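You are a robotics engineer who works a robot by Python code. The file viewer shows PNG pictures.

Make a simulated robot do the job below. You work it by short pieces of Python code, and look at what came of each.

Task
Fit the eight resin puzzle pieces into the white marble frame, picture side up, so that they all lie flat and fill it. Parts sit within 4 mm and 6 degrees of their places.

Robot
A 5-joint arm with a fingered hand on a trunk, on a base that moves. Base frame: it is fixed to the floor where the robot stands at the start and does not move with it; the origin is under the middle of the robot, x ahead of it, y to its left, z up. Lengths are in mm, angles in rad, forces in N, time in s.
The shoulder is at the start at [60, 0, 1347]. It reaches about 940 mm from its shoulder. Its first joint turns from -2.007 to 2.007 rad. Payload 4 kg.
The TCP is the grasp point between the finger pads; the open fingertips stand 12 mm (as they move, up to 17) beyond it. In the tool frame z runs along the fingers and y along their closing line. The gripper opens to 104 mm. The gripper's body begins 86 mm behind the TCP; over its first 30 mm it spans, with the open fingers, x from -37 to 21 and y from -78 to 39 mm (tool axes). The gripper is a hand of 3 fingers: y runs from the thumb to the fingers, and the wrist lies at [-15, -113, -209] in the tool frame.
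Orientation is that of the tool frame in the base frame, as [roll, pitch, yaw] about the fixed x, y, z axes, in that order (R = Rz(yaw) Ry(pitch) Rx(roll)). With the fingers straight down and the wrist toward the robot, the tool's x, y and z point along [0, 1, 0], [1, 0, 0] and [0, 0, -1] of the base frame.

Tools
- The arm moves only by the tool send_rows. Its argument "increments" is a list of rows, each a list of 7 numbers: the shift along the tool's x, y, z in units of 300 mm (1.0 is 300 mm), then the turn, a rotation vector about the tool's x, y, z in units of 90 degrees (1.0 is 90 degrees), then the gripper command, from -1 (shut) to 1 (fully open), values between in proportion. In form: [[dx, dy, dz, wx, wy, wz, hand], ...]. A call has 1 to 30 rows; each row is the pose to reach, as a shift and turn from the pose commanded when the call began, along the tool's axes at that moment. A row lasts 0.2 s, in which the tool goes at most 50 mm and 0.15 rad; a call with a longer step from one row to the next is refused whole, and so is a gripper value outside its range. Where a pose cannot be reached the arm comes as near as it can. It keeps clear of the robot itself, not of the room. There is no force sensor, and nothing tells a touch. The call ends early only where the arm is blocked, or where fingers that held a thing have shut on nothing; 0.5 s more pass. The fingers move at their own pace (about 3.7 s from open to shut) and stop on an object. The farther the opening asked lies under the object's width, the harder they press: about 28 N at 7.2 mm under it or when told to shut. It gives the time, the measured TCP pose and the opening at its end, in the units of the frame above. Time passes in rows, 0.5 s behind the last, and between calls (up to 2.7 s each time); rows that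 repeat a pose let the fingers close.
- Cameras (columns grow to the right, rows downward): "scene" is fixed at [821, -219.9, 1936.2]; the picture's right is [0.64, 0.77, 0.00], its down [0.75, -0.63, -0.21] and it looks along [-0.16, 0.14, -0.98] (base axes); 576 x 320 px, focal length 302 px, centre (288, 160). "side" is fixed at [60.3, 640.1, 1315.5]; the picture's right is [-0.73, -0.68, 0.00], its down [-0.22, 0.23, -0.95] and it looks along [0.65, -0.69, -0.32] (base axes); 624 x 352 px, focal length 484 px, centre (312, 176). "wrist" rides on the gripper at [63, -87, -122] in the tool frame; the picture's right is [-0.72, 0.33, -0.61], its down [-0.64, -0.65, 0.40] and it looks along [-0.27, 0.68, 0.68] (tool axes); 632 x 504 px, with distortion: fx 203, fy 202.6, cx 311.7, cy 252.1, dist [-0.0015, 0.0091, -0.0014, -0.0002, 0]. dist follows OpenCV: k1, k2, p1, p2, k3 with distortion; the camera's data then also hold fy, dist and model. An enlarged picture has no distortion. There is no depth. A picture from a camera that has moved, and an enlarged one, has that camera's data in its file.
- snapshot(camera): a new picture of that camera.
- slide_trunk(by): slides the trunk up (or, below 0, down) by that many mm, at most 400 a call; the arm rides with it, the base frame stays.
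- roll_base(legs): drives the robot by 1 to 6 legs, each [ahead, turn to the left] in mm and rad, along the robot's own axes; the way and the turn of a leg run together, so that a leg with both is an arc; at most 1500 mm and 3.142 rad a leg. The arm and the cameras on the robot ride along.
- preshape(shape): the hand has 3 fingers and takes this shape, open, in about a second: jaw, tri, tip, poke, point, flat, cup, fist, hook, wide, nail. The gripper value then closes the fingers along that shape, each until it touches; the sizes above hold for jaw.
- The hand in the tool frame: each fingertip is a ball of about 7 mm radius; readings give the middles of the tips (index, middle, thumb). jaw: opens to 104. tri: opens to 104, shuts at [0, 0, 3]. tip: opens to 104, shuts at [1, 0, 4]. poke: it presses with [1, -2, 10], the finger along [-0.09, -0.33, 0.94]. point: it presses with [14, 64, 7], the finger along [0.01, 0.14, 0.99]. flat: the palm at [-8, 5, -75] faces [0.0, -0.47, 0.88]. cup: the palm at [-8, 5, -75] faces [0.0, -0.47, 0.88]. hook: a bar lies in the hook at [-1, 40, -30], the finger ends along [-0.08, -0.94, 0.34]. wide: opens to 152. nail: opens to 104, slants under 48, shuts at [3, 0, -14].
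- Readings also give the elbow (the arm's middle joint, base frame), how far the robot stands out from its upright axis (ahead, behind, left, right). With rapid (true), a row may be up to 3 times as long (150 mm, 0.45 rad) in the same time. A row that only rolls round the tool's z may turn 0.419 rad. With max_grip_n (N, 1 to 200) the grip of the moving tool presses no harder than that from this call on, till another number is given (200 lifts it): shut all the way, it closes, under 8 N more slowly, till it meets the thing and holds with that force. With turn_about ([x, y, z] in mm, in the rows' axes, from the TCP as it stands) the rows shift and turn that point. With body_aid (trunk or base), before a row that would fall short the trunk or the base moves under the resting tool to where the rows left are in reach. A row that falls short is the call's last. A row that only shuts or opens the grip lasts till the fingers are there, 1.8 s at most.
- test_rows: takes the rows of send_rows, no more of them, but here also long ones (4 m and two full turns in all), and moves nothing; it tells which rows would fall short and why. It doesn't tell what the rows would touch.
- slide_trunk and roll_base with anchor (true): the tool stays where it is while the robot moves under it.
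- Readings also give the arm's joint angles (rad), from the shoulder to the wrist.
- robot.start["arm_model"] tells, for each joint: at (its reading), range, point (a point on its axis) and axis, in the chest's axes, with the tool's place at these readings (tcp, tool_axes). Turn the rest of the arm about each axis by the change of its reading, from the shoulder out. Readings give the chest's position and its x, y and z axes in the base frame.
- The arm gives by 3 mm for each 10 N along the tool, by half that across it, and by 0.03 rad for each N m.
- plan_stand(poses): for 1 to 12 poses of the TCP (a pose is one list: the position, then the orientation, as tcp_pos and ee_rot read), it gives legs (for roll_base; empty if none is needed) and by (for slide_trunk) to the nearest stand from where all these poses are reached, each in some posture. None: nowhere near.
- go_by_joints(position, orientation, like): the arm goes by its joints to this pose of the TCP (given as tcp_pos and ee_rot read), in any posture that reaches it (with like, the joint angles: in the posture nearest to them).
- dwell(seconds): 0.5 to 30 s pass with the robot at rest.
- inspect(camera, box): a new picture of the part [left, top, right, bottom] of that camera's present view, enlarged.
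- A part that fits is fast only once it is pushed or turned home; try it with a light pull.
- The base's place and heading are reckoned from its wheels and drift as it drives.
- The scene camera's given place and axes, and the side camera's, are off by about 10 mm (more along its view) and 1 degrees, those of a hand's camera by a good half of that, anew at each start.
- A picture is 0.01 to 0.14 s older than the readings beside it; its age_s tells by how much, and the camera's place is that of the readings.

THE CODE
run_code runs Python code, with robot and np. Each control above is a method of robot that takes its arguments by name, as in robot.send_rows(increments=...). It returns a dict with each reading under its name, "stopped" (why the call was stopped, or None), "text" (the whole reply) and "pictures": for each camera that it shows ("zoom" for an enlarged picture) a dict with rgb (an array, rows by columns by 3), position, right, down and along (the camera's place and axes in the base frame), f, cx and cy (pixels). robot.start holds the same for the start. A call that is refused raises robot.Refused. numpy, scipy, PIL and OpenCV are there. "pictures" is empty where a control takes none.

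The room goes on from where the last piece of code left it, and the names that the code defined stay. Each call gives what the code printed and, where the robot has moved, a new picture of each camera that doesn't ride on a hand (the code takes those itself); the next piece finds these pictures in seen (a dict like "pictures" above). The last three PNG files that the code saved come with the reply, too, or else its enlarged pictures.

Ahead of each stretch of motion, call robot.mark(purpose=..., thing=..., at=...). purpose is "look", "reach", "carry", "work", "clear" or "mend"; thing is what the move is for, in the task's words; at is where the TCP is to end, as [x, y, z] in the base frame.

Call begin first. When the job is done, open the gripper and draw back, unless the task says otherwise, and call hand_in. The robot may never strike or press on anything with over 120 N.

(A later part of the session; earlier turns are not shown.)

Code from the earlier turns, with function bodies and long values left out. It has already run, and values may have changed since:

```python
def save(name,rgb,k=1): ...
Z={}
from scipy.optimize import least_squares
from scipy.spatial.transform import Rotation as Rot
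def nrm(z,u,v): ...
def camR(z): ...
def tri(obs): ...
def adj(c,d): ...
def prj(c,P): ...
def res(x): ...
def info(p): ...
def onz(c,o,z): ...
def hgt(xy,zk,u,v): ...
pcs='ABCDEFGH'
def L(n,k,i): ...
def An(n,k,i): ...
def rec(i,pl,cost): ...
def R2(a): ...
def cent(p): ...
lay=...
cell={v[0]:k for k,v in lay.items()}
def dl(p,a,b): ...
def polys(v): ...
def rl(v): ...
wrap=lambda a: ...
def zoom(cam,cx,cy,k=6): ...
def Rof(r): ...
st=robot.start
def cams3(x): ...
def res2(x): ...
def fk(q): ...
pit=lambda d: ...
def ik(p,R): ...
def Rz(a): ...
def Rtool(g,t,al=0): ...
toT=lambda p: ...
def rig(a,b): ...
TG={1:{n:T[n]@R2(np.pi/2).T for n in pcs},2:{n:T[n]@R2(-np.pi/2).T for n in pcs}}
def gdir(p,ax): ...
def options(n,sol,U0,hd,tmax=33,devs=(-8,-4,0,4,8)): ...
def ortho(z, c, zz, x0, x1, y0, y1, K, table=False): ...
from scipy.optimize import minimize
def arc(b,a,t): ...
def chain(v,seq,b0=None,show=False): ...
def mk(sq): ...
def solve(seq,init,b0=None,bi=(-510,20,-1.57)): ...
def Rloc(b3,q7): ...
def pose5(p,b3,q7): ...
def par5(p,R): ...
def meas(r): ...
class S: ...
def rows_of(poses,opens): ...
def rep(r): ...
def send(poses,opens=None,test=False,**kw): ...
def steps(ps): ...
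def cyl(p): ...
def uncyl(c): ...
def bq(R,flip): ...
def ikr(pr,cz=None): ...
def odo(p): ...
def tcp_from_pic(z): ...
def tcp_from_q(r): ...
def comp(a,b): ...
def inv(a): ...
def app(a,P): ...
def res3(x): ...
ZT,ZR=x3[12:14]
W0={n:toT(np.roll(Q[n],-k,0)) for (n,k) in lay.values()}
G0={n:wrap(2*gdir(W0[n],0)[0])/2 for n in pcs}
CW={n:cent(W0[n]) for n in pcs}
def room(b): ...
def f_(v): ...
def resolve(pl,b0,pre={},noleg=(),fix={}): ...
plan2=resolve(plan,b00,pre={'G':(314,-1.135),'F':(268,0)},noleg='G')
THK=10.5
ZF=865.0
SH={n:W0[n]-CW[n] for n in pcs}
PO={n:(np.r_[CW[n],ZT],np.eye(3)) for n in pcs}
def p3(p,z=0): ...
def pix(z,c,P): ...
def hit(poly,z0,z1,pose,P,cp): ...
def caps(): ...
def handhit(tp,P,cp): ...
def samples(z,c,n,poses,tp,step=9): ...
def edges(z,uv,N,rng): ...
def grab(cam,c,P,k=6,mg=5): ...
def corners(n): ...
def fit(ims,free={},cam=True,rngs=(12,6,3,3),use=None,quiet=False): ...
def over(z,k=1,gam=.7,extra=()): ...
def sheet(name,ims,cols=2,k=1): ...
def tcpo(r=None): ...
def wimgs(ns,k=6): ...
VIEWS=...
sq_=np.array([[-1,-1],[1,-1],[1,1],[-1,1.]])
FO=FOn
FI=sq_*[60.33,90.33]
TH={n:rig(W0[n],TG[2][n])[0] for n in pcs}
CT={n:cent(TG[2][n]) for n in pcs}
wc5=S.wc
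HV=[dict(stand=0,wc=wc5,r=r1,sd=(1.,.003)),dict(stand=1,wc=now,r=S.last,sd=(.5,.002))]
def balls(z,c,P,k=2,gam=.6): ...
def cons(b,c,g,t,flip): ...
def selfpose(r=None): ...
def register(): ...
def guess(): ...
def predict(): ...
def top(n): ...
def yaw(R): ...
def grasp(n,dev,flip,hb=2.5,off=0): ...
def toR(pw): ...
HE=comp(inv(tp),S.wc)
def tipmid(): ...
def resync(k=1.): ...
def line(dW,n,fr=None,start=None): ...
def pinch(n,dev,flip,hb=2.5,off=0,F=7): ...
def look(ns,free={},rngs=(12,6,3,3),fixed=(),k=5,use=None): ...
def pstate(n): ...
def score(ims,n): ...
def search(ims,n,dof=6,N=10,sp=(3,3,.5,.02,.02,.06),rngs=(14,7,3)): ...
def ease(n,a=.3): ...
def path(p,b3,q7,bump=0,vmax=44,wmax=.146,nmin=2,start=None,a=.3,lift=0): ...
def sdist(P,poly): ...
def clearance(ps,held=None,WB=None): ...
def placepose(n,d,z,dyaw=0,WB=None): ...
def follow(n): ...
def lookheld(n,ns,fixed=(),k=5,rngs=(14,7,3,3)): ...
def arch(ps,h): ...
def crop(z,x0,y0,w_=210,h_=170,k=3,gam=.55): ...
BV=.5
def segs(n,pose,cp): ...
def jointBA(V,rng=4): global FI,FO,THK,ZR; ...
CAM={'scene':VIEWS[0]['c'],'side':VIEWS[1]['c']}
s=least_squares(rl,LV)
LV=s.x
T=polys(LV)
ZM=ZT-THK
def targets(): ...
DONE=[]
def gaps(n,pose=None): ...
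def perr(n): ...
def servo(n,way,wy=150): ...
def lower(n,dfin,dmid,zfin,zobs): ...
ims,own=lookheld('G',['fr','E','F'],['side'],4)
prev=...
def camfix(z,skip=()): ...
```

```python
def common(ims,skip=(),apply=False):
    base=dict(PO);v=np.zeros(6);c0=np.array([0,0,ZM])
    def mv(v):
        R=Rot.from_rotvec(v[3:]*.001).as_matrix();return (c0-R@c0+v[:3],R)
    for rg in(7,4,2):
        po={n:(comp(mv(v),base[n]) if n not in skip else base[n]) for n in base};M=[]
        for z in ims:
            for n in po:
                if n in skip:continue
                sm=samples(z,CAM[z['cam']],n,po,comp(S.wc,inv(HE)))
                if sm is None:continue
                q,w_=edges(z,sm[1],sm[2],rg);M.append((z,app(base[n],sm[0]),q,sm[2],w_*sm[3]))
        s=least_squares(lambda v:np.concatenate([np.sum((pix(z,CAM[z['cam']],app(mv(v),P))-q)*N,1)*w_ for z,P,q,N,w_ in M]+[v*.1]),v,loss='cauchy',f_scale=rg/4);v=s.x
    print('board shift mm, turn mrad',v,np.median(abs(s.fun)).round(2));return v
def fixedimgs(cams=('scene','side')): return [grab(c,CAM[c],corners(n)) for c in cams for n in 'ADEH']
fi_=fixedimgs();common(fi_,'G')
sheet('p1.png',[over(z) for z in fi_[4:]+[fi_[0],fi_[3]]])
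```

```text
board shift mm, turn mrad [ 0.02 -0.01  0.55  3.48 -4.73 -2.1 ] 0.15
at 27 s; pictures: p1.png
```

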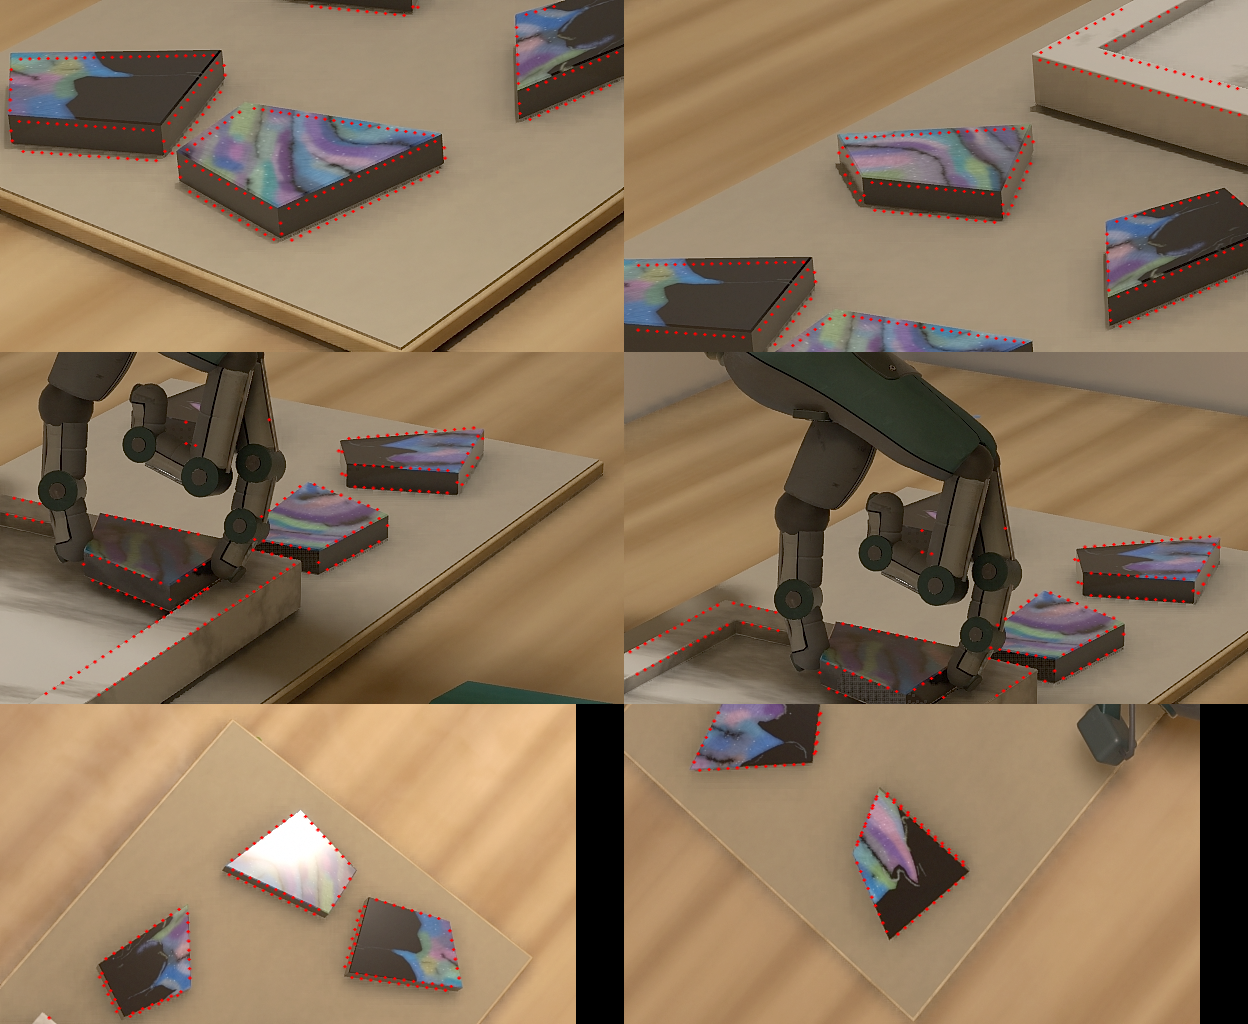

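```python
a=zoom('side',430,190,5);b=zoom('side',265,270,4);c=zoom('side',270,228,6)
g_=lambda z:(255*(z['rgb']/255.)**.6).astype(np.uint8)
sheet('p1.png',[g_(Z['s6']),g_(a),g_(Z['s7']),g_(b),g_(Z['s3']),g_(c)])
```

```text
at 27 s; pictures: p1.png
```

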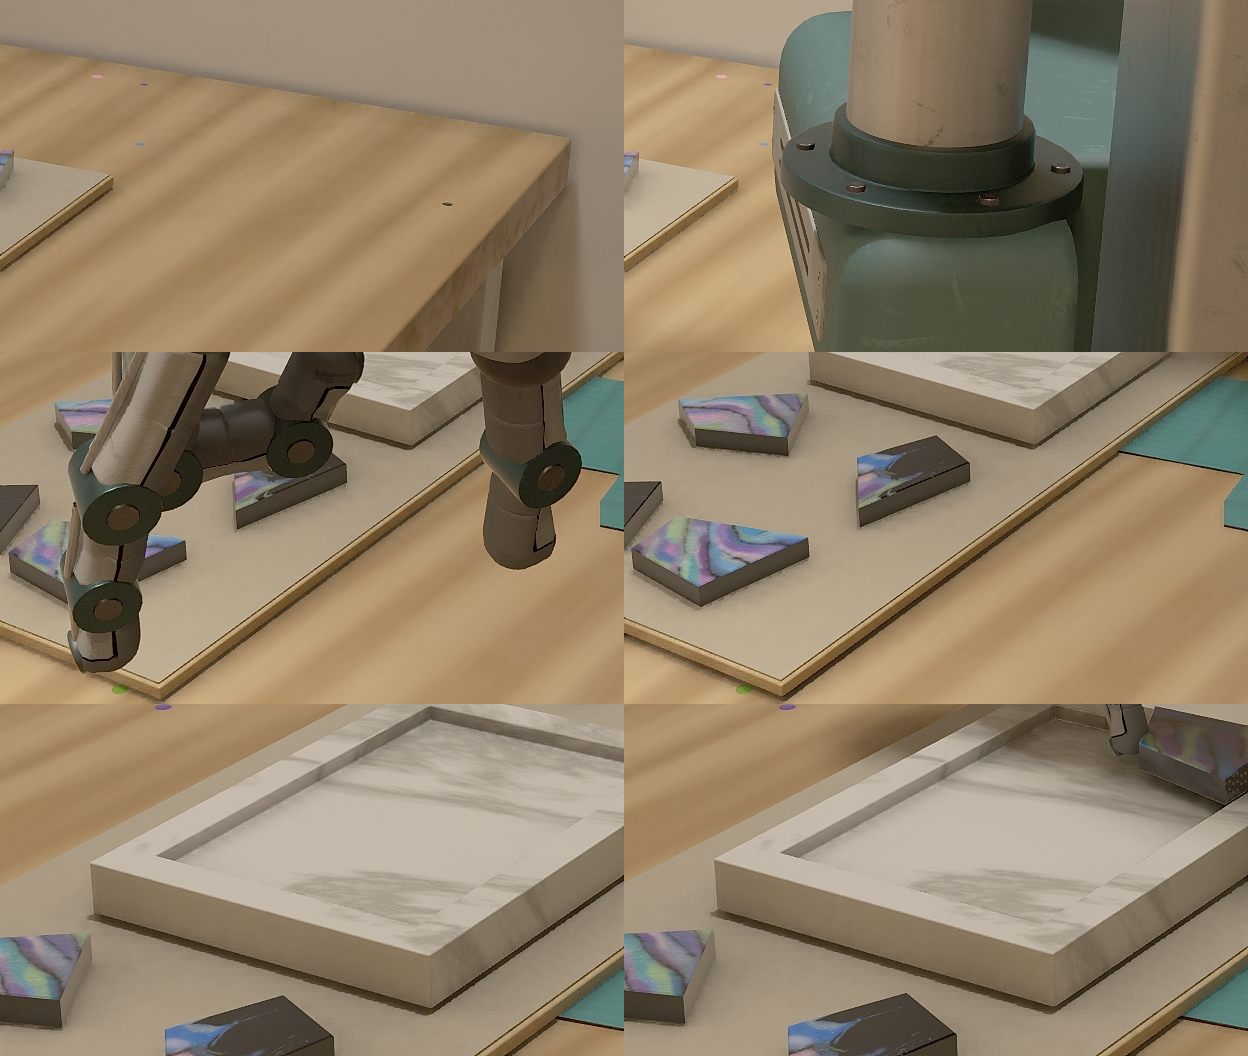

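```python
fit([own[0]]+ims,{'G':6},rngs=(3,2));pstate('G');perr('G')
send(line([.5,.7,1.5],2))
ims,own=lookheld('G',['fr','E','F'],[],4);perr('G')
common(fixedimgs(),'G')
zs=grab('side',CAM['side'],corners('G'))
sheet('p1.png',[over(own[0]),over(zs)])
```

```text
wr:G 184/0.2 wr:fr 584/0.4 wr:E 135/0.3 wr:C 104/0.2 wr:F 145/0.3
G [-32.35 -66.22 880.62] rot [-0.32  1.   -0.  ] yaw -168.66 tip bottoms over piece bottom [2.55 2.55] gap [np.float64(-4.89), np.float64(-0.79)]
G off target [-0.36  1.9 ] yaw 0.13 bottom over floor [5.1  5.38 4.21 4.3 ] gaps {'near': [-0.1, 0.29], 'right': [2.53, 2.51]}
t 27.3 stopped None w 50.3 tips [[0.2, 30.7, 4.1], [-9.4, -3.5, -57.7], [0.1, -34.2, 3.1]] err [-0.55  5.07 -0.19] [-0.42  0.1   0.02] base [284.7, -140.2, -0.912] chest z 1167.2
scores [0.7  0.7  0.64 0.62 0.62 0.53]
wr:G 97/0.2
wr:E 136/0.3 wr:G 185/0.2 wr:fr 581/0.4 wr:C 104/0.2 wr:F 145/0.3
base [-513.76   36.24   -0.5 ] -61.74 tilt diff [-0.04 -0.49 -0.  ]
G [-32.38 -66.17 880.65] rot [-0.27  1.05 -0.  ] yaw -168.53 tip bottoms over piece bottom [2.56 2.57] gap [np.float64(-4.85), np.float64(-0.84)]
slip in hand [-0.01 -0.05  0.02] [ 0.   -0.03  0.03]
G off target [-0.39  1.94] yaw 0.25 bottom over floor [5.18 5.41 4.19 4.33] gaps {'near': [-0.2, 0.3], 'right': [2.52, 2.65]}
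board shift mm, turn mrad [ 0.02 -0.04  0.54  2.9  -3.37 -4.97] 0.15
at 27 s; pictures: scene, side, p1.png
```

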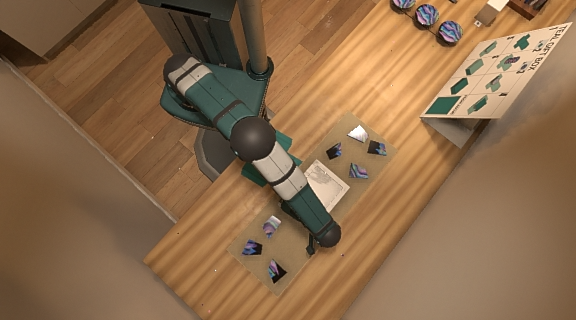

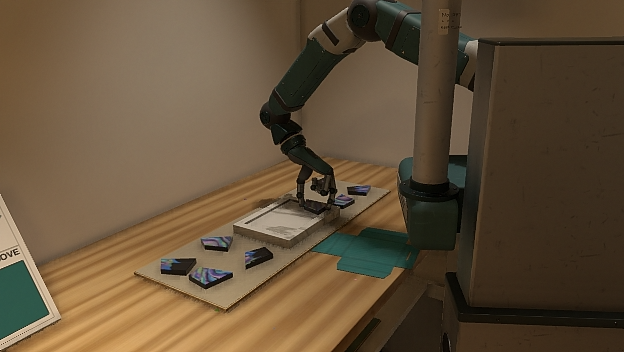

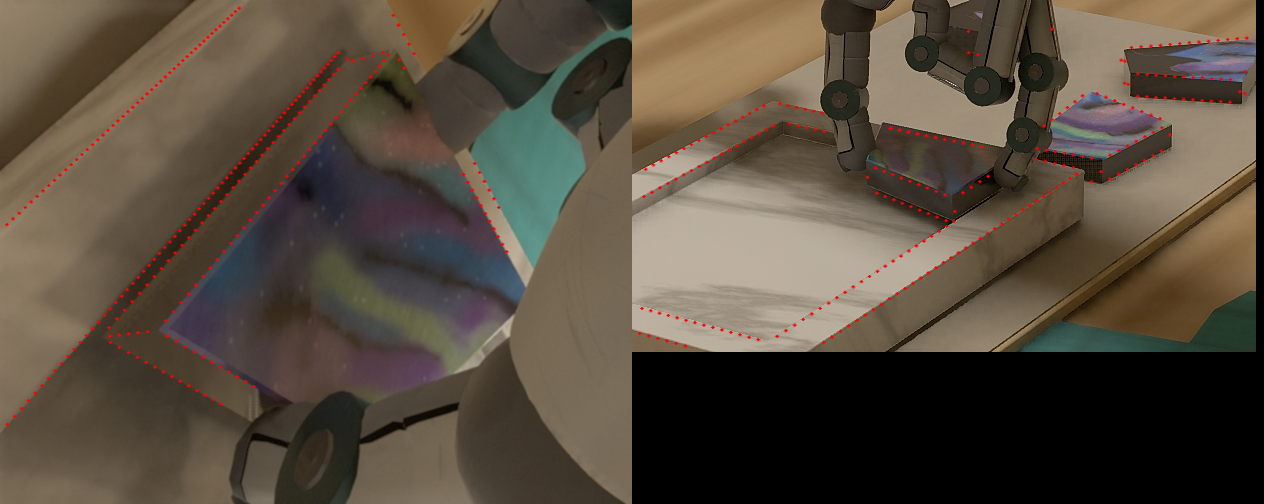

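```python
CAM0=dict(CAM)
def boardfix(skip=(),cams=('scene','side')):
    """keep the board as the world: move the fixed cameras instead"""
    global CAM
    v=common(fixedimgs(cams),skip);c0=np.array([0,0,ZM]);R=Rot.from_rotvec(v[3:]*.001).as_matrix();M=inv((c0-R@c0+v[:3],R))
    CAM={k:comp(M,c) for k,c in CAM.items()};Tt=comp(CAM0['scene'],inv(CAM['scene']))
    print('board since start',app(Tt,c0)-c0,Rot.from_matrix(Tt[1]).as_rotvec()*1000)
def jerr(): print('joint err',((np.array(S.last['joint angles'])-ikr(S.cmd,1167.3)[0])*1000)[[0,1,3,5,6]].round(1))
jerr()
send(line([0,0,1.5],2));jerr()
predict();boardfix('G')
ims,own=lookheld('G',['fr','E','F'],['side'],4);perr('G')
sheet('p1.png',[over(z) for z in own])
```

```text
joint err [-1.5  3.5 -7.1 10.8  3. ]
t 28.0 stopped None w 50.3 tips [[0.2, 30.7, 4.1], [-9.4, -3.5, -57.7], [0.1, -34.2, 3.1]] err [1.5  3.48 0.61] [-0.27  0.05  0.09] base [284.7, -140.2, -0.912] chest z 1167.3
joint err [ 0.5  3.6 -7.2  6.7  1.1]
board shift mm, turn mrad [ 0.05 -0.01 -0.01  0.03  0.1  -4.98] 0.14
board since start [ 0.05 -0.01 -0.01] [ 0.03  0.1  -4.98]
scores [0.72 0.72 0.59 0.51 0.47 0.46]
wr:G 95/0.4 si:G 38/0.2
wr:E 134/0.2 wr:G 183/0.3 wr:fr 603/0.3 wr:A 21/0.0 wr:C 106/0.3 wr:F 145/0.3 si:E 37/0.1 si:F 41/0.1 si:G 38/0.2 si:H 2/0.8 si:fr 125/0.3
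base [-514.39   36.25    0.1 ] -61.72 tilt diff [ 0.14 -0.68  0.  ]
G [-31.37 -67.49 883.2 ] rot [-0.45  0.25  0.  ] yaw -168.54 tip bottoms over piece bottom [1.82 1.53] gap [np.float64(-4.0), np.float64(-1.36)]
slip in hand [ 0.51 -0.7  -1.05] [ 0.26  0.48 -0.06]
G off target [0.62 0.62] yaw 0.25 bottom over floor [7.24 7.64 7.35 7.13] gaps {'near': [0.95, 1.45], 'right': [1.17, 1.29]}
at 28 s; pictures: scene, side, p1.png
```

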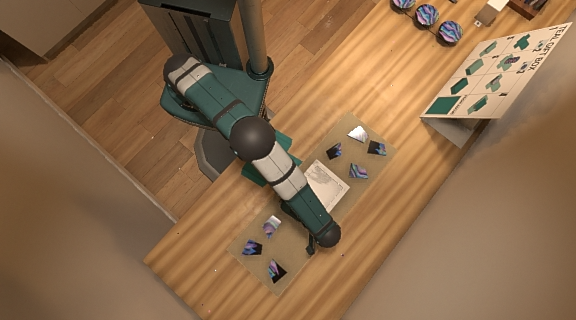

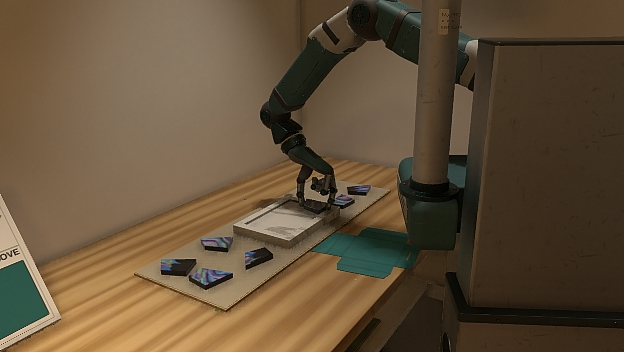

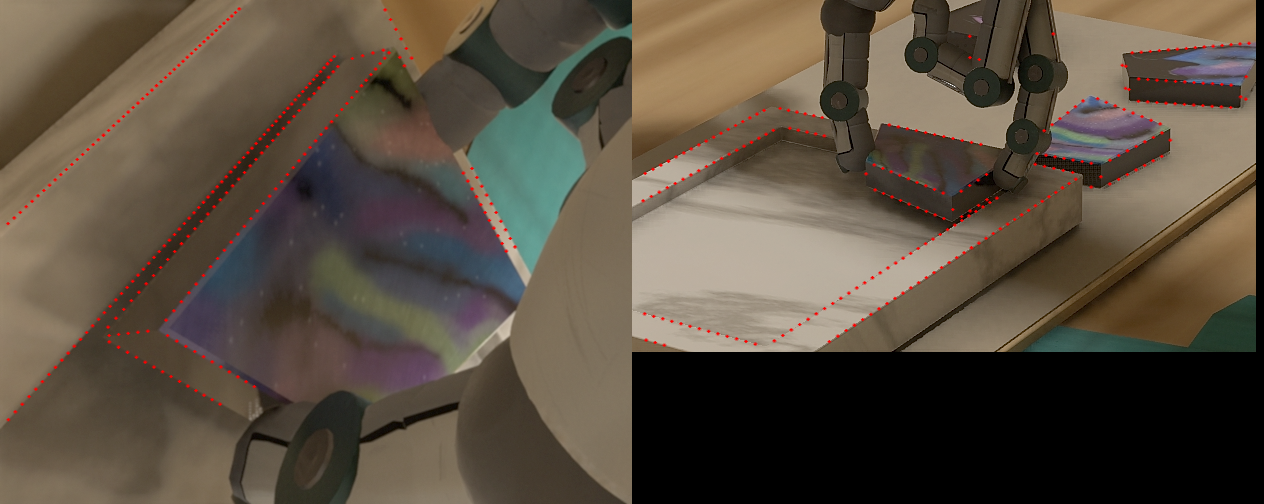

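```python
send(servo('G',[(np.array([.2,.2]),ZF+6.9,.5),(np.array([-.2,-.2]),ZF+6.4,1)]));jerr()
predict();boardfix('G')
ims,own=lookheld('G',['fr','E','F'],['side'],4);perr('G')
```

```text
left over [-0.56  0.06  0.04]
t 28.9 stopped None w 50.0 tips [[0.2, 30.7, 4.1], [-9.4, -3.5, -57.7], [0.1, -34.2, 3.1]] err [ 0.65  3.47 -1.23] [0.16 0.13 0.26] base [284.7, -140.2, -0.912] chest z 1167.3
joint err [ 1.7  1.1 -1.4  1.  -4.1]
board shift mm, turn mrad [-0.02 -0.03  0.54  2.27 -1.82 -0.05] 0.14
board since start [ 0.04 -0.04  0.53] [ 2.29 -1.72 -5.03]
scores [0.69 0.69 0.64 0.49 0.46 0.46]
wr:G 91/0.4 si:G 37/0.3
wr:E 132/0.3 wr:G 178/0.3 wr:fr 567/0.4 wr:C 108/0.2 wr:F 146/0.3 si:E 36/0.1 si:F 42/0.1 si:G 37/0.3 si:H 2/1.4 si:fr 123/0.2
base [-513.6    36.51    0.52] -61.73 tilt diff [-0.06 -0.82 -0.  ]
G [-31.92 -68.37 882.35] rot [-0.53 -0.24  0.  ] yaw -168.7 tip bottoms over piece bottom [1.7 1.4] gap [np.float64(-3.86), np.float64(-1.48)]
slip in hand [ 0.01 -0.14 -0.13] [ 0.04 -0.04  0.1 ]
G off target [ 0.07 -0.26] yaw 0.09 bottom over floor [6.11 6.59 6.87 6.45] gaps {'near': [0.59, 0.94], 'right': [0.35, 0.29]}
at 29 s; pictures: scene, side, 173_zoom.png, 174_zoom.png, 175_zoom.png
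```

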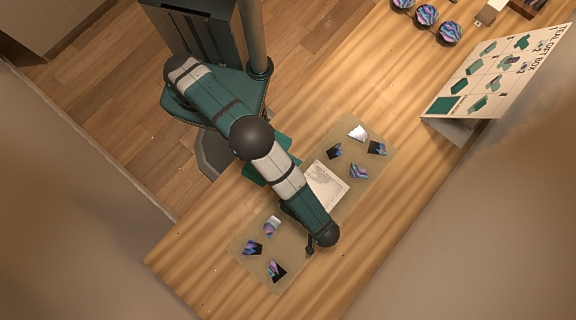

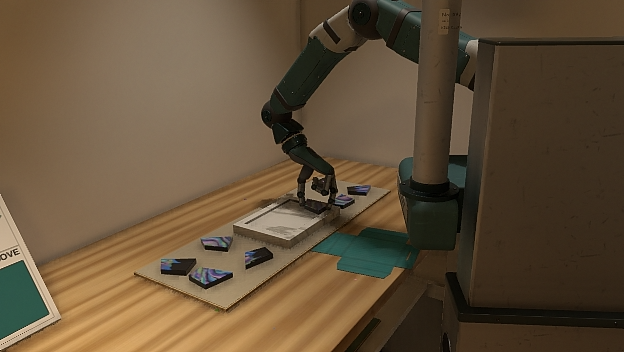

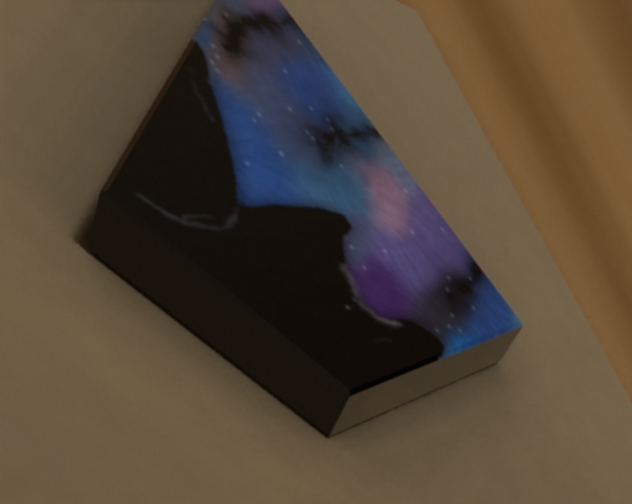

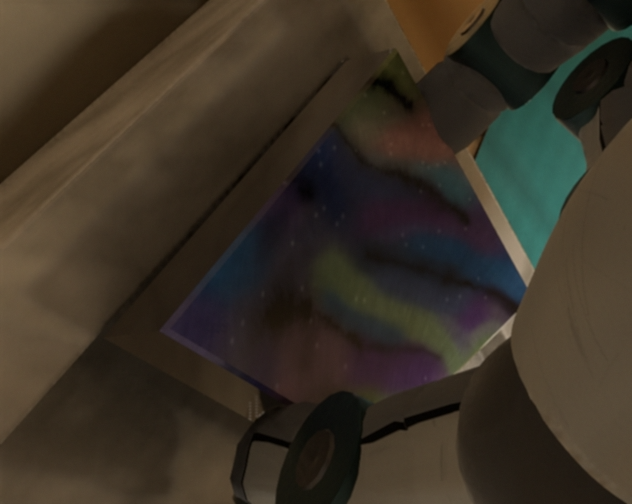

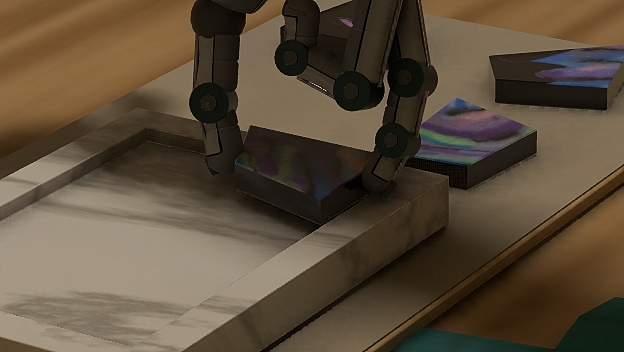

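```python
def release(n,thing,extra=7,up=24):
    ps=line([0,0,up],4);robot.mark(purpose='clear',thing=thing,at=odo(ps[-1][0]))
    send([S.cmd]+ps,[S.wd+extra]*5)
    PO[n]=(np.r_[PO[n][0][:2],ZF+THK],Rz(yaw(PO[n][1])))
def check(n,ns,cams=('side','scene'),k=4,dof=6):
    predict();boardfix(n,cams);ims=wimgs(ns,k);fit(ims,rngs=(14,7,3,3),use=[m for m in PO if m!=n],quiet=True)
    own=wimgs([n],6)+[grab(c,CAM[c],corners(n)) for c in cams];search(own,n,dof,N=8,sp=(1,1,1,.04,.04,.02),rngs=(10,5,3))
    fit(ims+own,{n:dof},rngs=(3,2));register();perr(n);return ims,own
release('G','first resin puzzle piece')
ims,own=check('G',['fr','E','F'])
sheet('p1.png',[over(z) for z in own[:2]])
```

```text
t 30.9 stopped None w 64.2 tips [[-0.3, 39.3, 4.0], [-9.5, -4.6, -46.1], [-0.2, -40.2, 3.0]] err [ 1.16  1.69 -0.53] [0.13 0.02 0.31] base [284.7, -140.2, -0.912] chest z 1167.3
board shift mm, turn mrad [ 0.01  0.03 -0.54 -2.16  1.39 -0.47] 0.13
board since start [ 0.05 -0.01 -0.02] [ 0.14 -0.33 -5.5 ]
scores [0.64 0.64 0.64 0.64 0.64 0.63 0.56 0.55]
wr:G 97/0.3 si:G 41/0.3
wr:E 124/0.2 wr:G 201/0.3 wr:fr 581/0.3 wr:C 104/0.4 wr:D 9/0.4 wr:F 127/0.2 si:E 37/0.1 si:F 41/0.1 si:G 41/0.2 si:H 3/0.1 si:fr 162/0.2 sc:E 38/0.8 sc:fr 46/0.2
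base [-514.7    35.96   -0.21] -61.67 tilt diff [ 0.13 -0.61  0.  ]
G off target [ 0.29 -0.46] yaw -0.11 bottom over floor [0.29 0.38 0.41 0.34] gaps {'near': [0.86, 1.04], 'right': [0.32, 0.03]}
at 31 s; pictures: scene, side, p1.png
```

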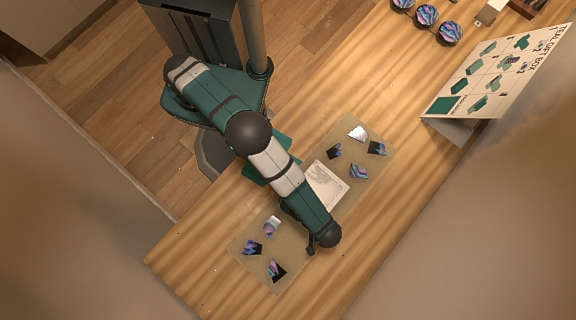

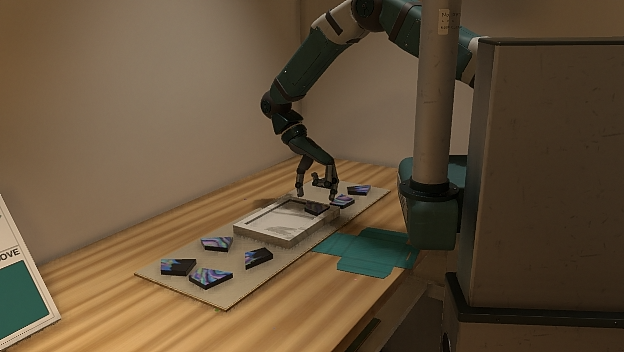

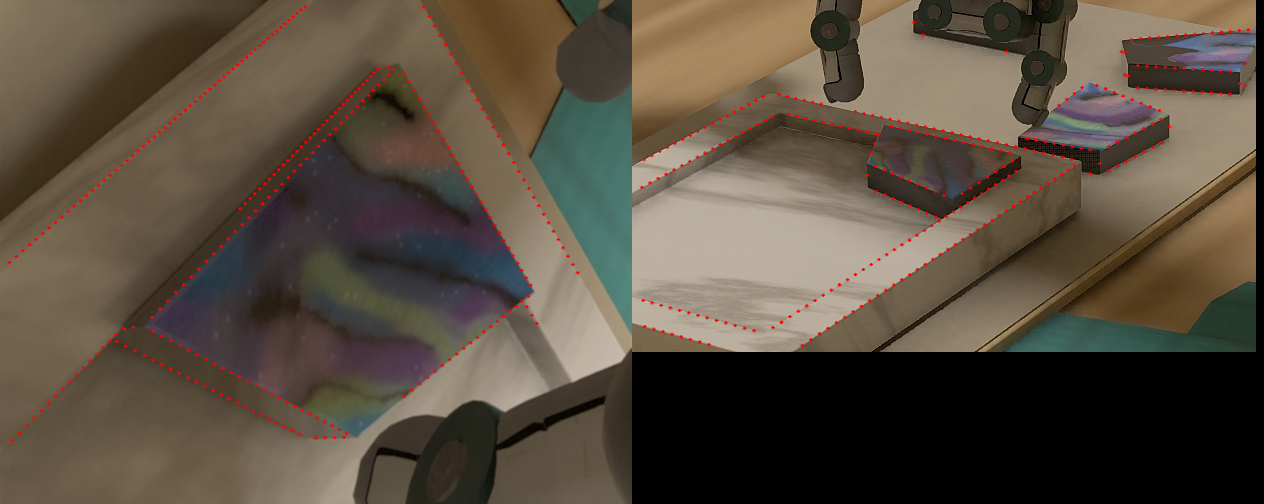

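```python
ZF=865.3;DONE=['G'];PO['G']=(np.r_[PO['G'][0][:2],ZF+THK],Rz(yaw(PO['G'][1])))
HV.append(dict(stand=2,wc=S.wc,r=S.last,sd=(.4,.002)))
plan3=resolve(plan2[1:],S.b,pre={'F':(268,0)})
print(S.b, selfpose()[0]-S.cmd[0],np.degrees(Rot.from_matrix(selfpose()[1]@S.cmd[1].T).as_rotvec()))
for r_,c_ in S.log[4:]:
    sp=selfpose(r_);print(r_['t'],sp[0]-c_[0],np.degrees(Rot.from_matrix(sp[1]@c_[1].T).as_rotvec()))
save('p1.png',np.zeros((8,8,3)))
```

```text
Positive directional derivative for linesearch 48.926891792732775
C 1 0 pre 0 0 pick at [-515.   36.  -62.] [ 83. 322.  83.] leg -562 -40 place at [-594.  581. -102.] [ 12. 393. 191.] tau -10 dev -12
E 0 0 pre 0 0 pick at [-594.  581. -102.] [-48. 453. 281.] leg 752 31 place at [-541. -160.  -70.] [263. 142.  38.] tau 37 dev 2
D 0 0 pre 0 0 pick at [-541. -160.  -70.] [ 88. 317.   0.] leg -214 -27 place at [-565.   51.  -97.] [247. 158.  20.] tau -6 dev -0
H 0 0 pre 0 0 pick at [-565.   51.  -97.] [106. 299. 148.] leg -170 5 place at [-552.  221.  -92.] [198. 207. 126.] tau -18 dev -2
B 0 1 pre 0 0 pick at [-552.  221.  -92.] [167. 238.  -1.] leg 116 7 place at [-548.  104.  -85.] [-25. 430. 150.] tau -16 dev -2
F 0 0 pre 239 -6 pick at [-539. -135.  -91.] [298. 107. 111.] leg -594 -2 place at [-513.  459.  -94.] [117. 288. 238.] tau -22 dev -4
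A 0 1 pre 0 0 pick at [-513.  459.  -94.] [279. 126. 114.] leg 222 -3 place at [-534.  238.  -97.] [ 12. 393. 137.] tau -10 dev 2
[-514.7    35.96   -1.08] [0.62 0.49 0.83] [ 0.15 -0.02  0.06]
14.9 [-1.76  1.    1.75] [-0.06  0.03  0.21]
17.9 [-0.26 -0.91 -0.92] [-0.16 -0.02  0.12]
19.2 [1.31 0.57 1.26] [-0.04 -0.14  0.11]
25.4 [ 1.13  0.05 -0.15] [0.15 0.01 0.  ]
26.7 [-0.48  1.59  1.52] [-0.31  0.07  0.06]
27.3 [-0.5   0.24  0.69] [-0.4   0.14 -0.04]
28.0 [0.66 0.45 0.26] [-0.17  0.07 -0.07]
28.9 [ 0.56 -0.26 -0.17] [0.05 0.14 0.1 ]
30.9 [0.62 0.49 0.83] [ 0.15 -0.02  0.06]
at 31 s; pictures: p1.png
```

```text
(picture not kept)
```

```python
def chain(v,seq,b0=None,show=False):
    b=np.array(b0);eq=[];iq=[];cost=0;plan=[]
    for k,((n,f1,f2,pre),u) in enumerate(zip(seq,v[3:].reshape(-1,6)*[100,.2,100,.2,.2,.1])):
        if pre==1:
            iq+=list(room(arc(b,u[0]/2,u[1]/2))+6);b=arc(b,u[0],u[1]);iq+=list(room(b));cost+=np.hypot(u[0],20)+400*u[1]**2
        elif pre==0: cost+=u[0]**2/100+u[1]**2*100
        g=G0[n]+u[5]+np.pi*f1;e,i=cons(b,CW[n],g,u[4],f1);eq.append(e);iq+=list(i+(8 if k==0 and pre!=1 else 0));bp=b
        if pre==2:
            iq+=list(room(arc(b,u[0]/2,u[1]/2))+6);b=arc(b,u[0],u[1]);iq+=list(room(b)+3);cost+=np.hypot(u[0],20)+400*u[1]**2+.001*(u[0]-u[2]/2)**2
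        for f in(.33,.66,1):iq+=list(room(arc(b,u[2]*f,u[3]*f))+6*(1-f))
        b=arc(b,u[2],u[3]);e,i2=cons(b,CT[n],g+TH[n],u[4],f2);eq.append(e);iq+=list(i2)
        if f1 or f2: iq.append(300*(abs(u[4])-.17))
        t,d=np.degrees(u[4:6]);cost+=np.hypot(u[2],20)+400*u[3]**2+.1*t*t+.0004*t**4+2.5*d*d
        plan.append(dict(n=n,f1=f1,f2=f2,pre=u[:2],leg=u[2:4],t=u[4],dev=u[5],bp=bp,bq=b,mode=pre))
        if show: print(n,f1,f2,'pre',pre,int(u[0]),int(np.degrees(u[1])),'pick at',(bp*[1,1,57.3]).round(),i.round(),'leg',int(u[2]),int(np.degrees(u[3])),'place at',(b*[1,1,57.3]).round(),i2.round(),'tau %.0f dev %.0f'%(t,d))
    return cost/100,np.array(eq)*5,np.array(iq)/100,plan
def resolve(pl,b0,pre={},two={}):
    sq=[(p['n'],p['f1'],p['f2'],1 if p['n'] in pre else 2 if p['n'] in two else 0) for p in pl];pp={**pre,**two}
    v=np.r_[0,0,0,np.ravel([np.r_[pp.get(p['n'],(0,0)),p['leg'],p['t'],p['dev']]/[100,.2,100,.2,.2,.1] for p in pl])]
    bd=[(-1,1)]*3+[(-7,7),(-4,4),(-8,8),(-4,4),(-3.2,3.2),(-2.5,2.5)]*len(pl);memo={}
    def F(v):
        k=v.tobytes()
        if k not in memo:
            if len(memo)>300:memo.clear()
            memo[k]=chain(v,sq,b0)
        return memo[k]
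    s=minimize(lambda v:F(v)[0],v,method='SLSQP',bounds=bd,constraints=[dict(type='eq',fun=lambda v:F(v)[1]),dict(type='ineq',fun=lambda v:F(v)[2])],options=dict(maxiter=150,ftol=1e-4))
    print(s.message,s.fun);return chain(s.x,sq,b0,True)[3]
pl=[dict(p) for p in plan2[1:]];pl[0]['leg']=np.array([-460,-.35])
plan3=resolve(pl,S.b,pre={'F':(268,0)},two={'C':(-60,-.38)})
```

```text
Iteration limit reached 59.17342765024223
C 1 0 pre 2 -100 -20 pick at [-515.   36.  -62.] [ 83. 322.  84.] leg -442 -21 place at [-524.  570. -104.] [ 72. 333. 195.] tau -10 dev -14
E 0 0 pre 0 0 0 pick at [-524.  570. -104.] [ -1. 406. 291.] leg 739 33 place at [-486. -158.  -70.] [311.  94.  14.] tau 37 dev 1
D 0 0 pre 0 0 0 pick at [-486. -158.  -70.] [136. 269. -13.] leg -243 -22 place at [-522.   81.  -92.] [294. 111.  73.] tau 3 dev -14
H 0 0 pre 0 0 0 pick at [-522.   81.  -92.] [108. 297. 224.] leg -149 -2 place at [-513.  230.  -94.] [203. 202. 155.] tau -6 dev 3
B 0 1 pre 0 0 0 pick at [-513.  230.  -94.] [195. 210.  -2.] leg 112 -5 place at [-527.  119. -100.] [-16. 421.  67.] tau -10 dev -2
F 0 0 pre 1 210 42 pick at [-487.  -82.  -57.] [328.  77. 390.] leg -551 -23 place at [-684.  429.  -80.] [-12. 417. 277.] tau -8 dev -3
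A 0 1 pre 0 121 45 pick at [-684.  429.  -80.] [131. 274. 148.] leg 327 45 place at [-513.  160.  -35.] [102. 303. 454.] tau -10 dev 1
at 31 s; pictures: none, as the robot has not moved
```

```python
def resolve(pl,b0,pre={},two={}):
    sq=[(p['n'],p['f1'],p['f2'],1 if p['n'] in pre else 2 if p['n'] in two else 0) for p in pl];pp={**pre,**two}
    v=np.ravel([np.r_[pp.get(p['n'],(0,0)),p['leg'],p['t'],p['dev']]/[100,.2,100,.2,.2,.1] for p in pl])
    def F(v,mu):
        _,eq,iq,_=chain(np.r_[0,0,0,v],sq,b0);u=v.reshape(-1,6)*[100,.2,100,.2,.2,.1];t,d=np.degrees(u[:,4:].T)
        return np.r_[np.sqrt(np.hypot(u[:,[0,2]],20)).ravel(),u[:,0]*.02,20*u[:,[1,3]].ravel(),.32*t,.02*t*t,1.6*d,mu*eq,mu*np.minimum(iq,0)]
    for mu in(100,400,1500):s=least_squares(F,v,args=(mu,),max_nfev=40);v=s.x
    print(s.cost);return chain(np.r_[0,0,0,v],sq,b0,True)[3]
plan3=resolve(pl,S.b,pre={'F':(268,0)},two={'C':(-60,-.38)})
```

```text
9722.866799843147
C 1 0 pre 2 -115 -19 pick at [-515.   36.  -62.] [ 83. 322.  86.] leg -456 -23 place at [-528.  597. -105.] [ 51. 354. 197.] tau -10 dev -16
E 0 0 pre 0 0 0 pick at [-528.  597. -105.] [ -2. 407. 291.] leg 757 34 place at [-493. -147.  -70.] [317.  88.  28.] tau 59 dev -10
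D 0 0 pre 0 0 0 pick at [-493. -147.  -70.] [143. 262.  -1.] leg -183 -20 place at [-524.   33.  -90.] [300. 105.  48.] tau 10 dev -24
H 0 0 pre 0 0 0 pick at [-524.   33.  -90.] [158. 247. 181.] leg -180 0 place at [-524.  214.  -89.] [229. 176. 134.] tau -19 dev -3
B 0 1 pre 0 0 0 pick at [-524.  214.  -89.] [195. 210.  -0.] leg 123 2 place at [-520.   91.  -87.] [ -0. 405. 136.] tau -17 dev -2
F 0 0 pre 1 305 -4 pick at [-514. -215.  -91.] [324.  81.  59.] leg -615 1 place at [-514.  400.  -89.] [150. 255. 246.] tau -18 dev -1
A 0 1 pre 0 0 0 pick at [-514.  400.  -89.] [298. 107. 117.] leg 195 -2 place at [-516.  205.  -92.] [ 39. 366. 138.] tau 10 dev -19
at 31 s; pictures: none, as the robot has not moved
```

```python
def resolve(pl,b0,pre={},two={}):
    sq=[(p['n'],p['f1'],p['f2'],1 if p['n'] in pre else 2 if p['n'] in two else 0) for p in pl];pp={**pre,**two}
    v=np.ravel([np.r_[pp.get(p['n'],(0,0)),p['leg'],p['t'],p['dev']]/[100,.2,100,.2,.2,.1] for p in pl])
    def F(v,mu):
        _,eq,iq,_=chain(np.r_[0,0,0,v],sq,b0);u=v.reshape(-1,6)*[100,.2,100,.2,.2,.1];t,d=np.degrees(u[:,4:].T)
        return np.r_[np.sqrt(np.hypot(u[:,[0,2]],60)).ravel(),u[:,0]*.02,20*u[:,[1,3]].ravel(),.32*t,.02*t*t,1.6*d,mu*eq,mu*.01*np.logaddexp(0,-iq/.01)]
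    for mu in(150,600):s=least_squares(lambda d:F(v+d,mu),v*0,max_nfev=150,ftol=1e-6);v=v+s.x
    print(s.cost,s.nfev);return chain(np.r_[0,0,0,v],sq,b0,True)[3]
print({n:np.degrees(TH[n]).round(1) for n in pcs},[np.degrees(p['t']).round() for p in pl])
plan3=resolve(pl,S.b,pre={'F':(268,0)},two={'C':(-60,-.38)})
```

```text
{'A': np.float64(173.1), 'B': np.float64(156.7), 'C': np.float64(115.0), 'D': np.float64(-30.0), 'E': np.float64(85.0), 'F': np.float64(-34.0), 'G': np.float64(-168.8), 'H': np.float64(10.0)} [np.float64(-14.0), np.float64(30.0), np.float64(-6.0), np.float64(-19.0), np.float64(-16.0), np.float64(-21.0), np.float64(-10.0)]
5331.199291911445 16
C 1 0 pre 2 -134 -20 pick at [-515.   36.  -62.] [ 83. 322.  86.] leg -430 -23 place at [-529.  590. -105.] [ 54. 351. 192.] tau -9 dev -15
E 0 0 pre 0 0 0 pick at [-529.  590. -105.] [ -3. 408. 286.] leg 752 36 place at [-490. -148.  -69.] [322.  83.  32.] tau 50 dev -6
D 0 0 pre 0 0 0 pick at [-490. -148.  -69.] [138. 267.  -2.] leg -185 -23 place at [-521.   33.  -92.] [294. 111.  34.] tau -1 dev -8
H 0 0 pre 0 0 0 pick at [-521.   33.  -92.] [159. 246. 175.] leg -180 2 place at [-520.  214.  -89.] [234. 171. 137.] tau -19 dev -3
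B 0 1 pre 0 0 0 pick at [-520.  214.  -89.] [200. 205.   3.] leg 123 0 place at [-517.   90.  -89.] [  1. 404. 126.] tau -16 dev -2
F 0 0 pre 1 267 -2 pick at [-516. -177.  -91.] [323.  82.  82.] leg -643 1 place at [-517.  466.  -89.] [112. 293. 269.] tau -21 dev -3
A 0 1 pre 0 0 0 pick at [-517.  466.  -89.] [278. 127. 144.] leg 231 -4 place at [-522.  236.  -93.] [ 28. 377. 159.] tau -10 dev 1
at 31 s; pictures: none, as the robot has not moved
```

```python
plan3=resolve(pl,S.b,pre={'F':(268,0),'E':(60,0)},two={'C':(-120,-.38)})
```

```text
2454.09876464414 12
C 1 0 pre 2 -67 -23 pick at [-515.   36.  -62.] [ 69. 336.  93.] leg -533 -12 place at [-515.  632.  -98.] [ 55. 350. 241.] tau -21 dev -5
E 0 0 pre 1 95 -7 pick at [-535.  539. -106.] [  1. 404. 268.] leg 726 39 place at [-488. -171.  -66.] [296. 109.  32.] tau 29 dev 9
D 0 0 pre 0 0 0 pick at [-488. -171.  -66.] [129. 276.   1.] leg -195 -25 place at [-526.   19.  -91.] [288. 117.  26.] tau -5 dev -1
H 0 0 pre 0 0 0 pick at [-526.   19.  -91.] [160. 245. 170.] leg -182 3 place at [-527.  201.  -88.] [230. 175. 136.] tau -19 dev -2
B 0 1 pre 0 0 0 pick at [-527.  201.  -88.] [191. 214.   3.] leg 119 0 place at [-522.   82.  -87.] [  1. 404. 130.] tau -16 dev -2
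F 0 0 pre 1 259 -3 pick at [-516. -177.  -91.] [324.  81.  82.] leg -643 1 place at [-517.  467.  -89.] [112. 293. 268.] tau -21 dev -3
A 0 1 pre 0 0 0 pick at [-517.  467.  -89.] [278. 127. 144.] leg 230 -4 place at [-522.  236.  -93.] [ 28. 377. 158.] tau -10 dev 1
at 31 s; pictures: none, as the robot has not moved
```

```python
def visible(ex=''):
    o=['fr'];b=st['pictures']['wrist'];tp=comp(S.wc,inv(HE))
    for n in pcs:
        if n in ex:continue
        P=top(n)
        if ((P-S.wc[0])@S.wc[1][:,2]).min()<25:continue
        uv=pix(b,S.wc,P);ok=(uv[:,0]>0)&(uv[:,0]<632)&(uv[:,1]>0)&(uv[:,1]<504)&~handhit(tp,P,S.wc[0])
        if ok.sum()>=2:o.append(n)
    return o
def reach(n,dev,flip,thing,hb=3.8,h=14,up=20):
    gp,wd,g,t=grasp(n,dev,flip,hb);p,b3,q7,e=toR(gp)
    ps=path(p+[0,0,up],b3,q7,vmax=42,a=.3 if abs(q7-par5(*S.cmd)[1])<2 else .17);ps=arch(ps,h);cl=clearance(ps);print(len(ps),cl,ikr(ps[-1])[0])
    assert cl.min()>=9 and len(ps)<=30
    tx=robot.test_rows(increments=rows_of(ps,[wd+14]*len(ps)))['text'];assert 'every row' in tx,tx
    robot.mark(purpose='reach',thing=thing,at=odo(p));send(ps,[wd+14]*len(ps))
    predict();ims=look(visible(),rngs=(25,12,6,3,3),k=4);return ims
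def tipview(cam='side'):
    ft=app(comp(S.wc,inv(HE)),S.last['fingertips'])[[0,2]];return balls(grab(cam,CAM[cam],ft),CAM[cam],ft,1)
resync(.8)
dev=plan3[0]['dev'];ims=reach('C',dev,1,'second resin puzzle piece')
sheet('p1.png',[over(wimgs('C',4)[0]),tipview()])
```

```text
grasp C tau -20.8 width 55.0 index [37.9 17.3  2.7 33.4] thumb [31.8  7.3 18.  34.8]
9 [29 28 31 29 25 20 24 18 23] [-1.47  1.08  0.    1.23  0.    1.56  2.58]
t 33.2 stopped None w 69.3 tips [[0.0, 41.9, 3.2], [-9.5, -4.6, -46.1], [0.0, -42.4, 2.8]] err [-0.69  3.21 -0.91] [-0.08  0.13  0.29] base [284.7, -140.2, -0.912] chest z 1167.3
wr:E 112/0.5 wr:G 478/0.4 wr:fr 694/0.4 wr:A 171/0.2 wr:B 15/0.1 wr:C 85/0.9 wr:D 238/0.2
base [-513.84   36.58   -0.9 ] -61.76 tilt diff [ 0.17 -0.39 -0.  ]
at 33 s; pictures: scene, side, p1.png
```

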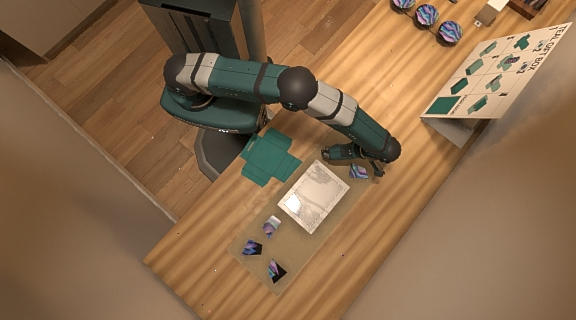

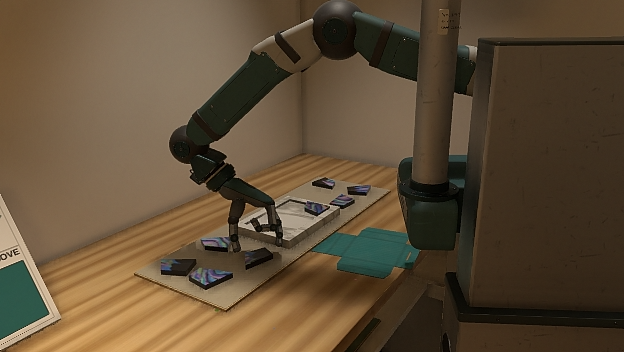

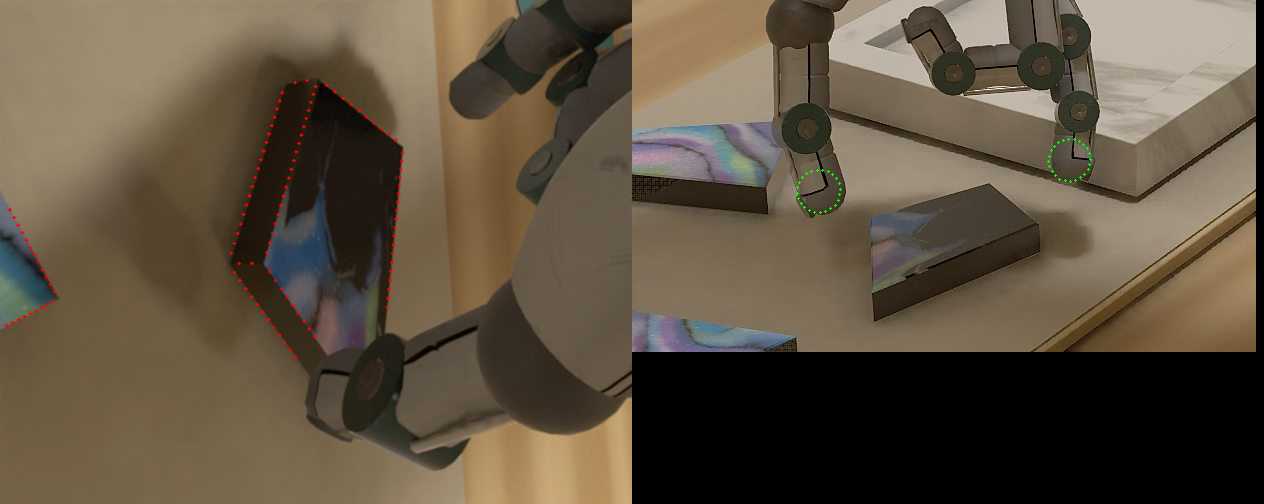

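```python
import io,contextlib
def bestoff(n,dev,flip,need=8):
    for off in[0,1,-1,2,-2,3,-3,4,-4,5,-5,6,-6,7,-7,8,-8]:
        f=io.StringIO()
        with contextlib.redirect_stdout(f):grasp(n,dev,flip,3.8,off)
        t=f.getvalue().replace('[',' ').replace(']',' ').split();i,j=t.index('index'),t.index('thumb')
        if min(map(float,t[i+3:i+5]+t[j+3:j+5]))>=need:return off
off=bestoff('C',dev,1,7.8);print(off)
pinch('C',dev,1,4.2,off)
def gripped(n,cams=('side',)):
    predict();boardfix(n,cams if len(cams)>1 else ('scene','side') if cams==('side',) else cams)
    ims=wimgs(visible(n),4);fit(ims,use=[m for m in PO if m!=n],quiet=True)
    own=wimgs([n],6)+[grab(c,CAM[c],corners(n)) for c in cams];search(own,n,3,N=6,sp=(1.5,1.5,0,0,0,.03),rngs=(10,5,3));pstate(n);flat=PO[n]
    fit(own[:1],{n:6},cam=False,rngs=(4,2),use=[n]);print('wrist only: ',end='');pstate(n);S.heldw=S.held;PO[n]=flat
    fit(ims+own,{n:6},rngs=(3,2));register();pstate(n);return own
own=gripped('C');print(CW['C'])
sheet('p1.png',[over(z) for z in own])
```

```text
5
grasp C tau -21.4 width 52.8 index [36.3 17.3  7.9 28.2] thumb [31.1  7.3 13.  39.8]
move [  3.71  -3.62 -19.78] rot [ 0.17  0.79 -0.1 ]
t 35.8 stopped None w 47.0 tips [[0.2, 29.2, 3.7], [-8.2, -4.7, -52.8], [-0.6, -34.0, 3.1]] err [-0.26  2.56 -1.03] [-0.13  0.11  0.25] base [284.7, -140.2, -0.912] chest z 1167.3
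board shift mm, turn mrad [-0.02 -0.02  0.57  1.84 -0.3  -1.79] 0.15
board since start [ 0.03 -0.03  0.56] [ 1.98 -0.63 -7.29]
scores [0.62 0.62 0.62 0.62 0.62 0.39]
wr:C 42/0.1 si:C 59/0.5
C [-46.54 177.22 860.16] rot [0. 0. 0.] yaw -0.71 tip bottoms over piece bottom [2.83 2.92] gap [np.float64(-3.37), np.float64(-0.07)]
wr:C 55/0.3
wrist only: C [-48.41 177.02 859.06] rot [ 1.38 -0.02  0.  ] yaw -2.59 tip bottoms over piece bottom [4.61 3.55] gap [np.float64(-4.32), np.float64(1.58)]
wr:E 89/0.4 wr:G 390/0.3 wr:fr 689/0.3 wr:A 123/0.2 wr:B 9/0.1 wr:D 186/0.2 wr:C 42/0.1 si:A 48/0.2 si:C 58/0.5 si:D 44/0.1 si:fr 21/0.2
base [-513.65   35.64   -1.22] -61.65 tilt diff [ 0.13 -0.47  0.  ]
C [-46.55 177.24 860.15] rot [-0.01  0.06  0.  ] yaw -0.69 tip bottoms over piece bottom [2.82 2.96] gap [np.float64(-3.36), np.float64(-0.07)]
[-46.46 176.56]
at 36 s; pictures: scene, side, p1.png
```

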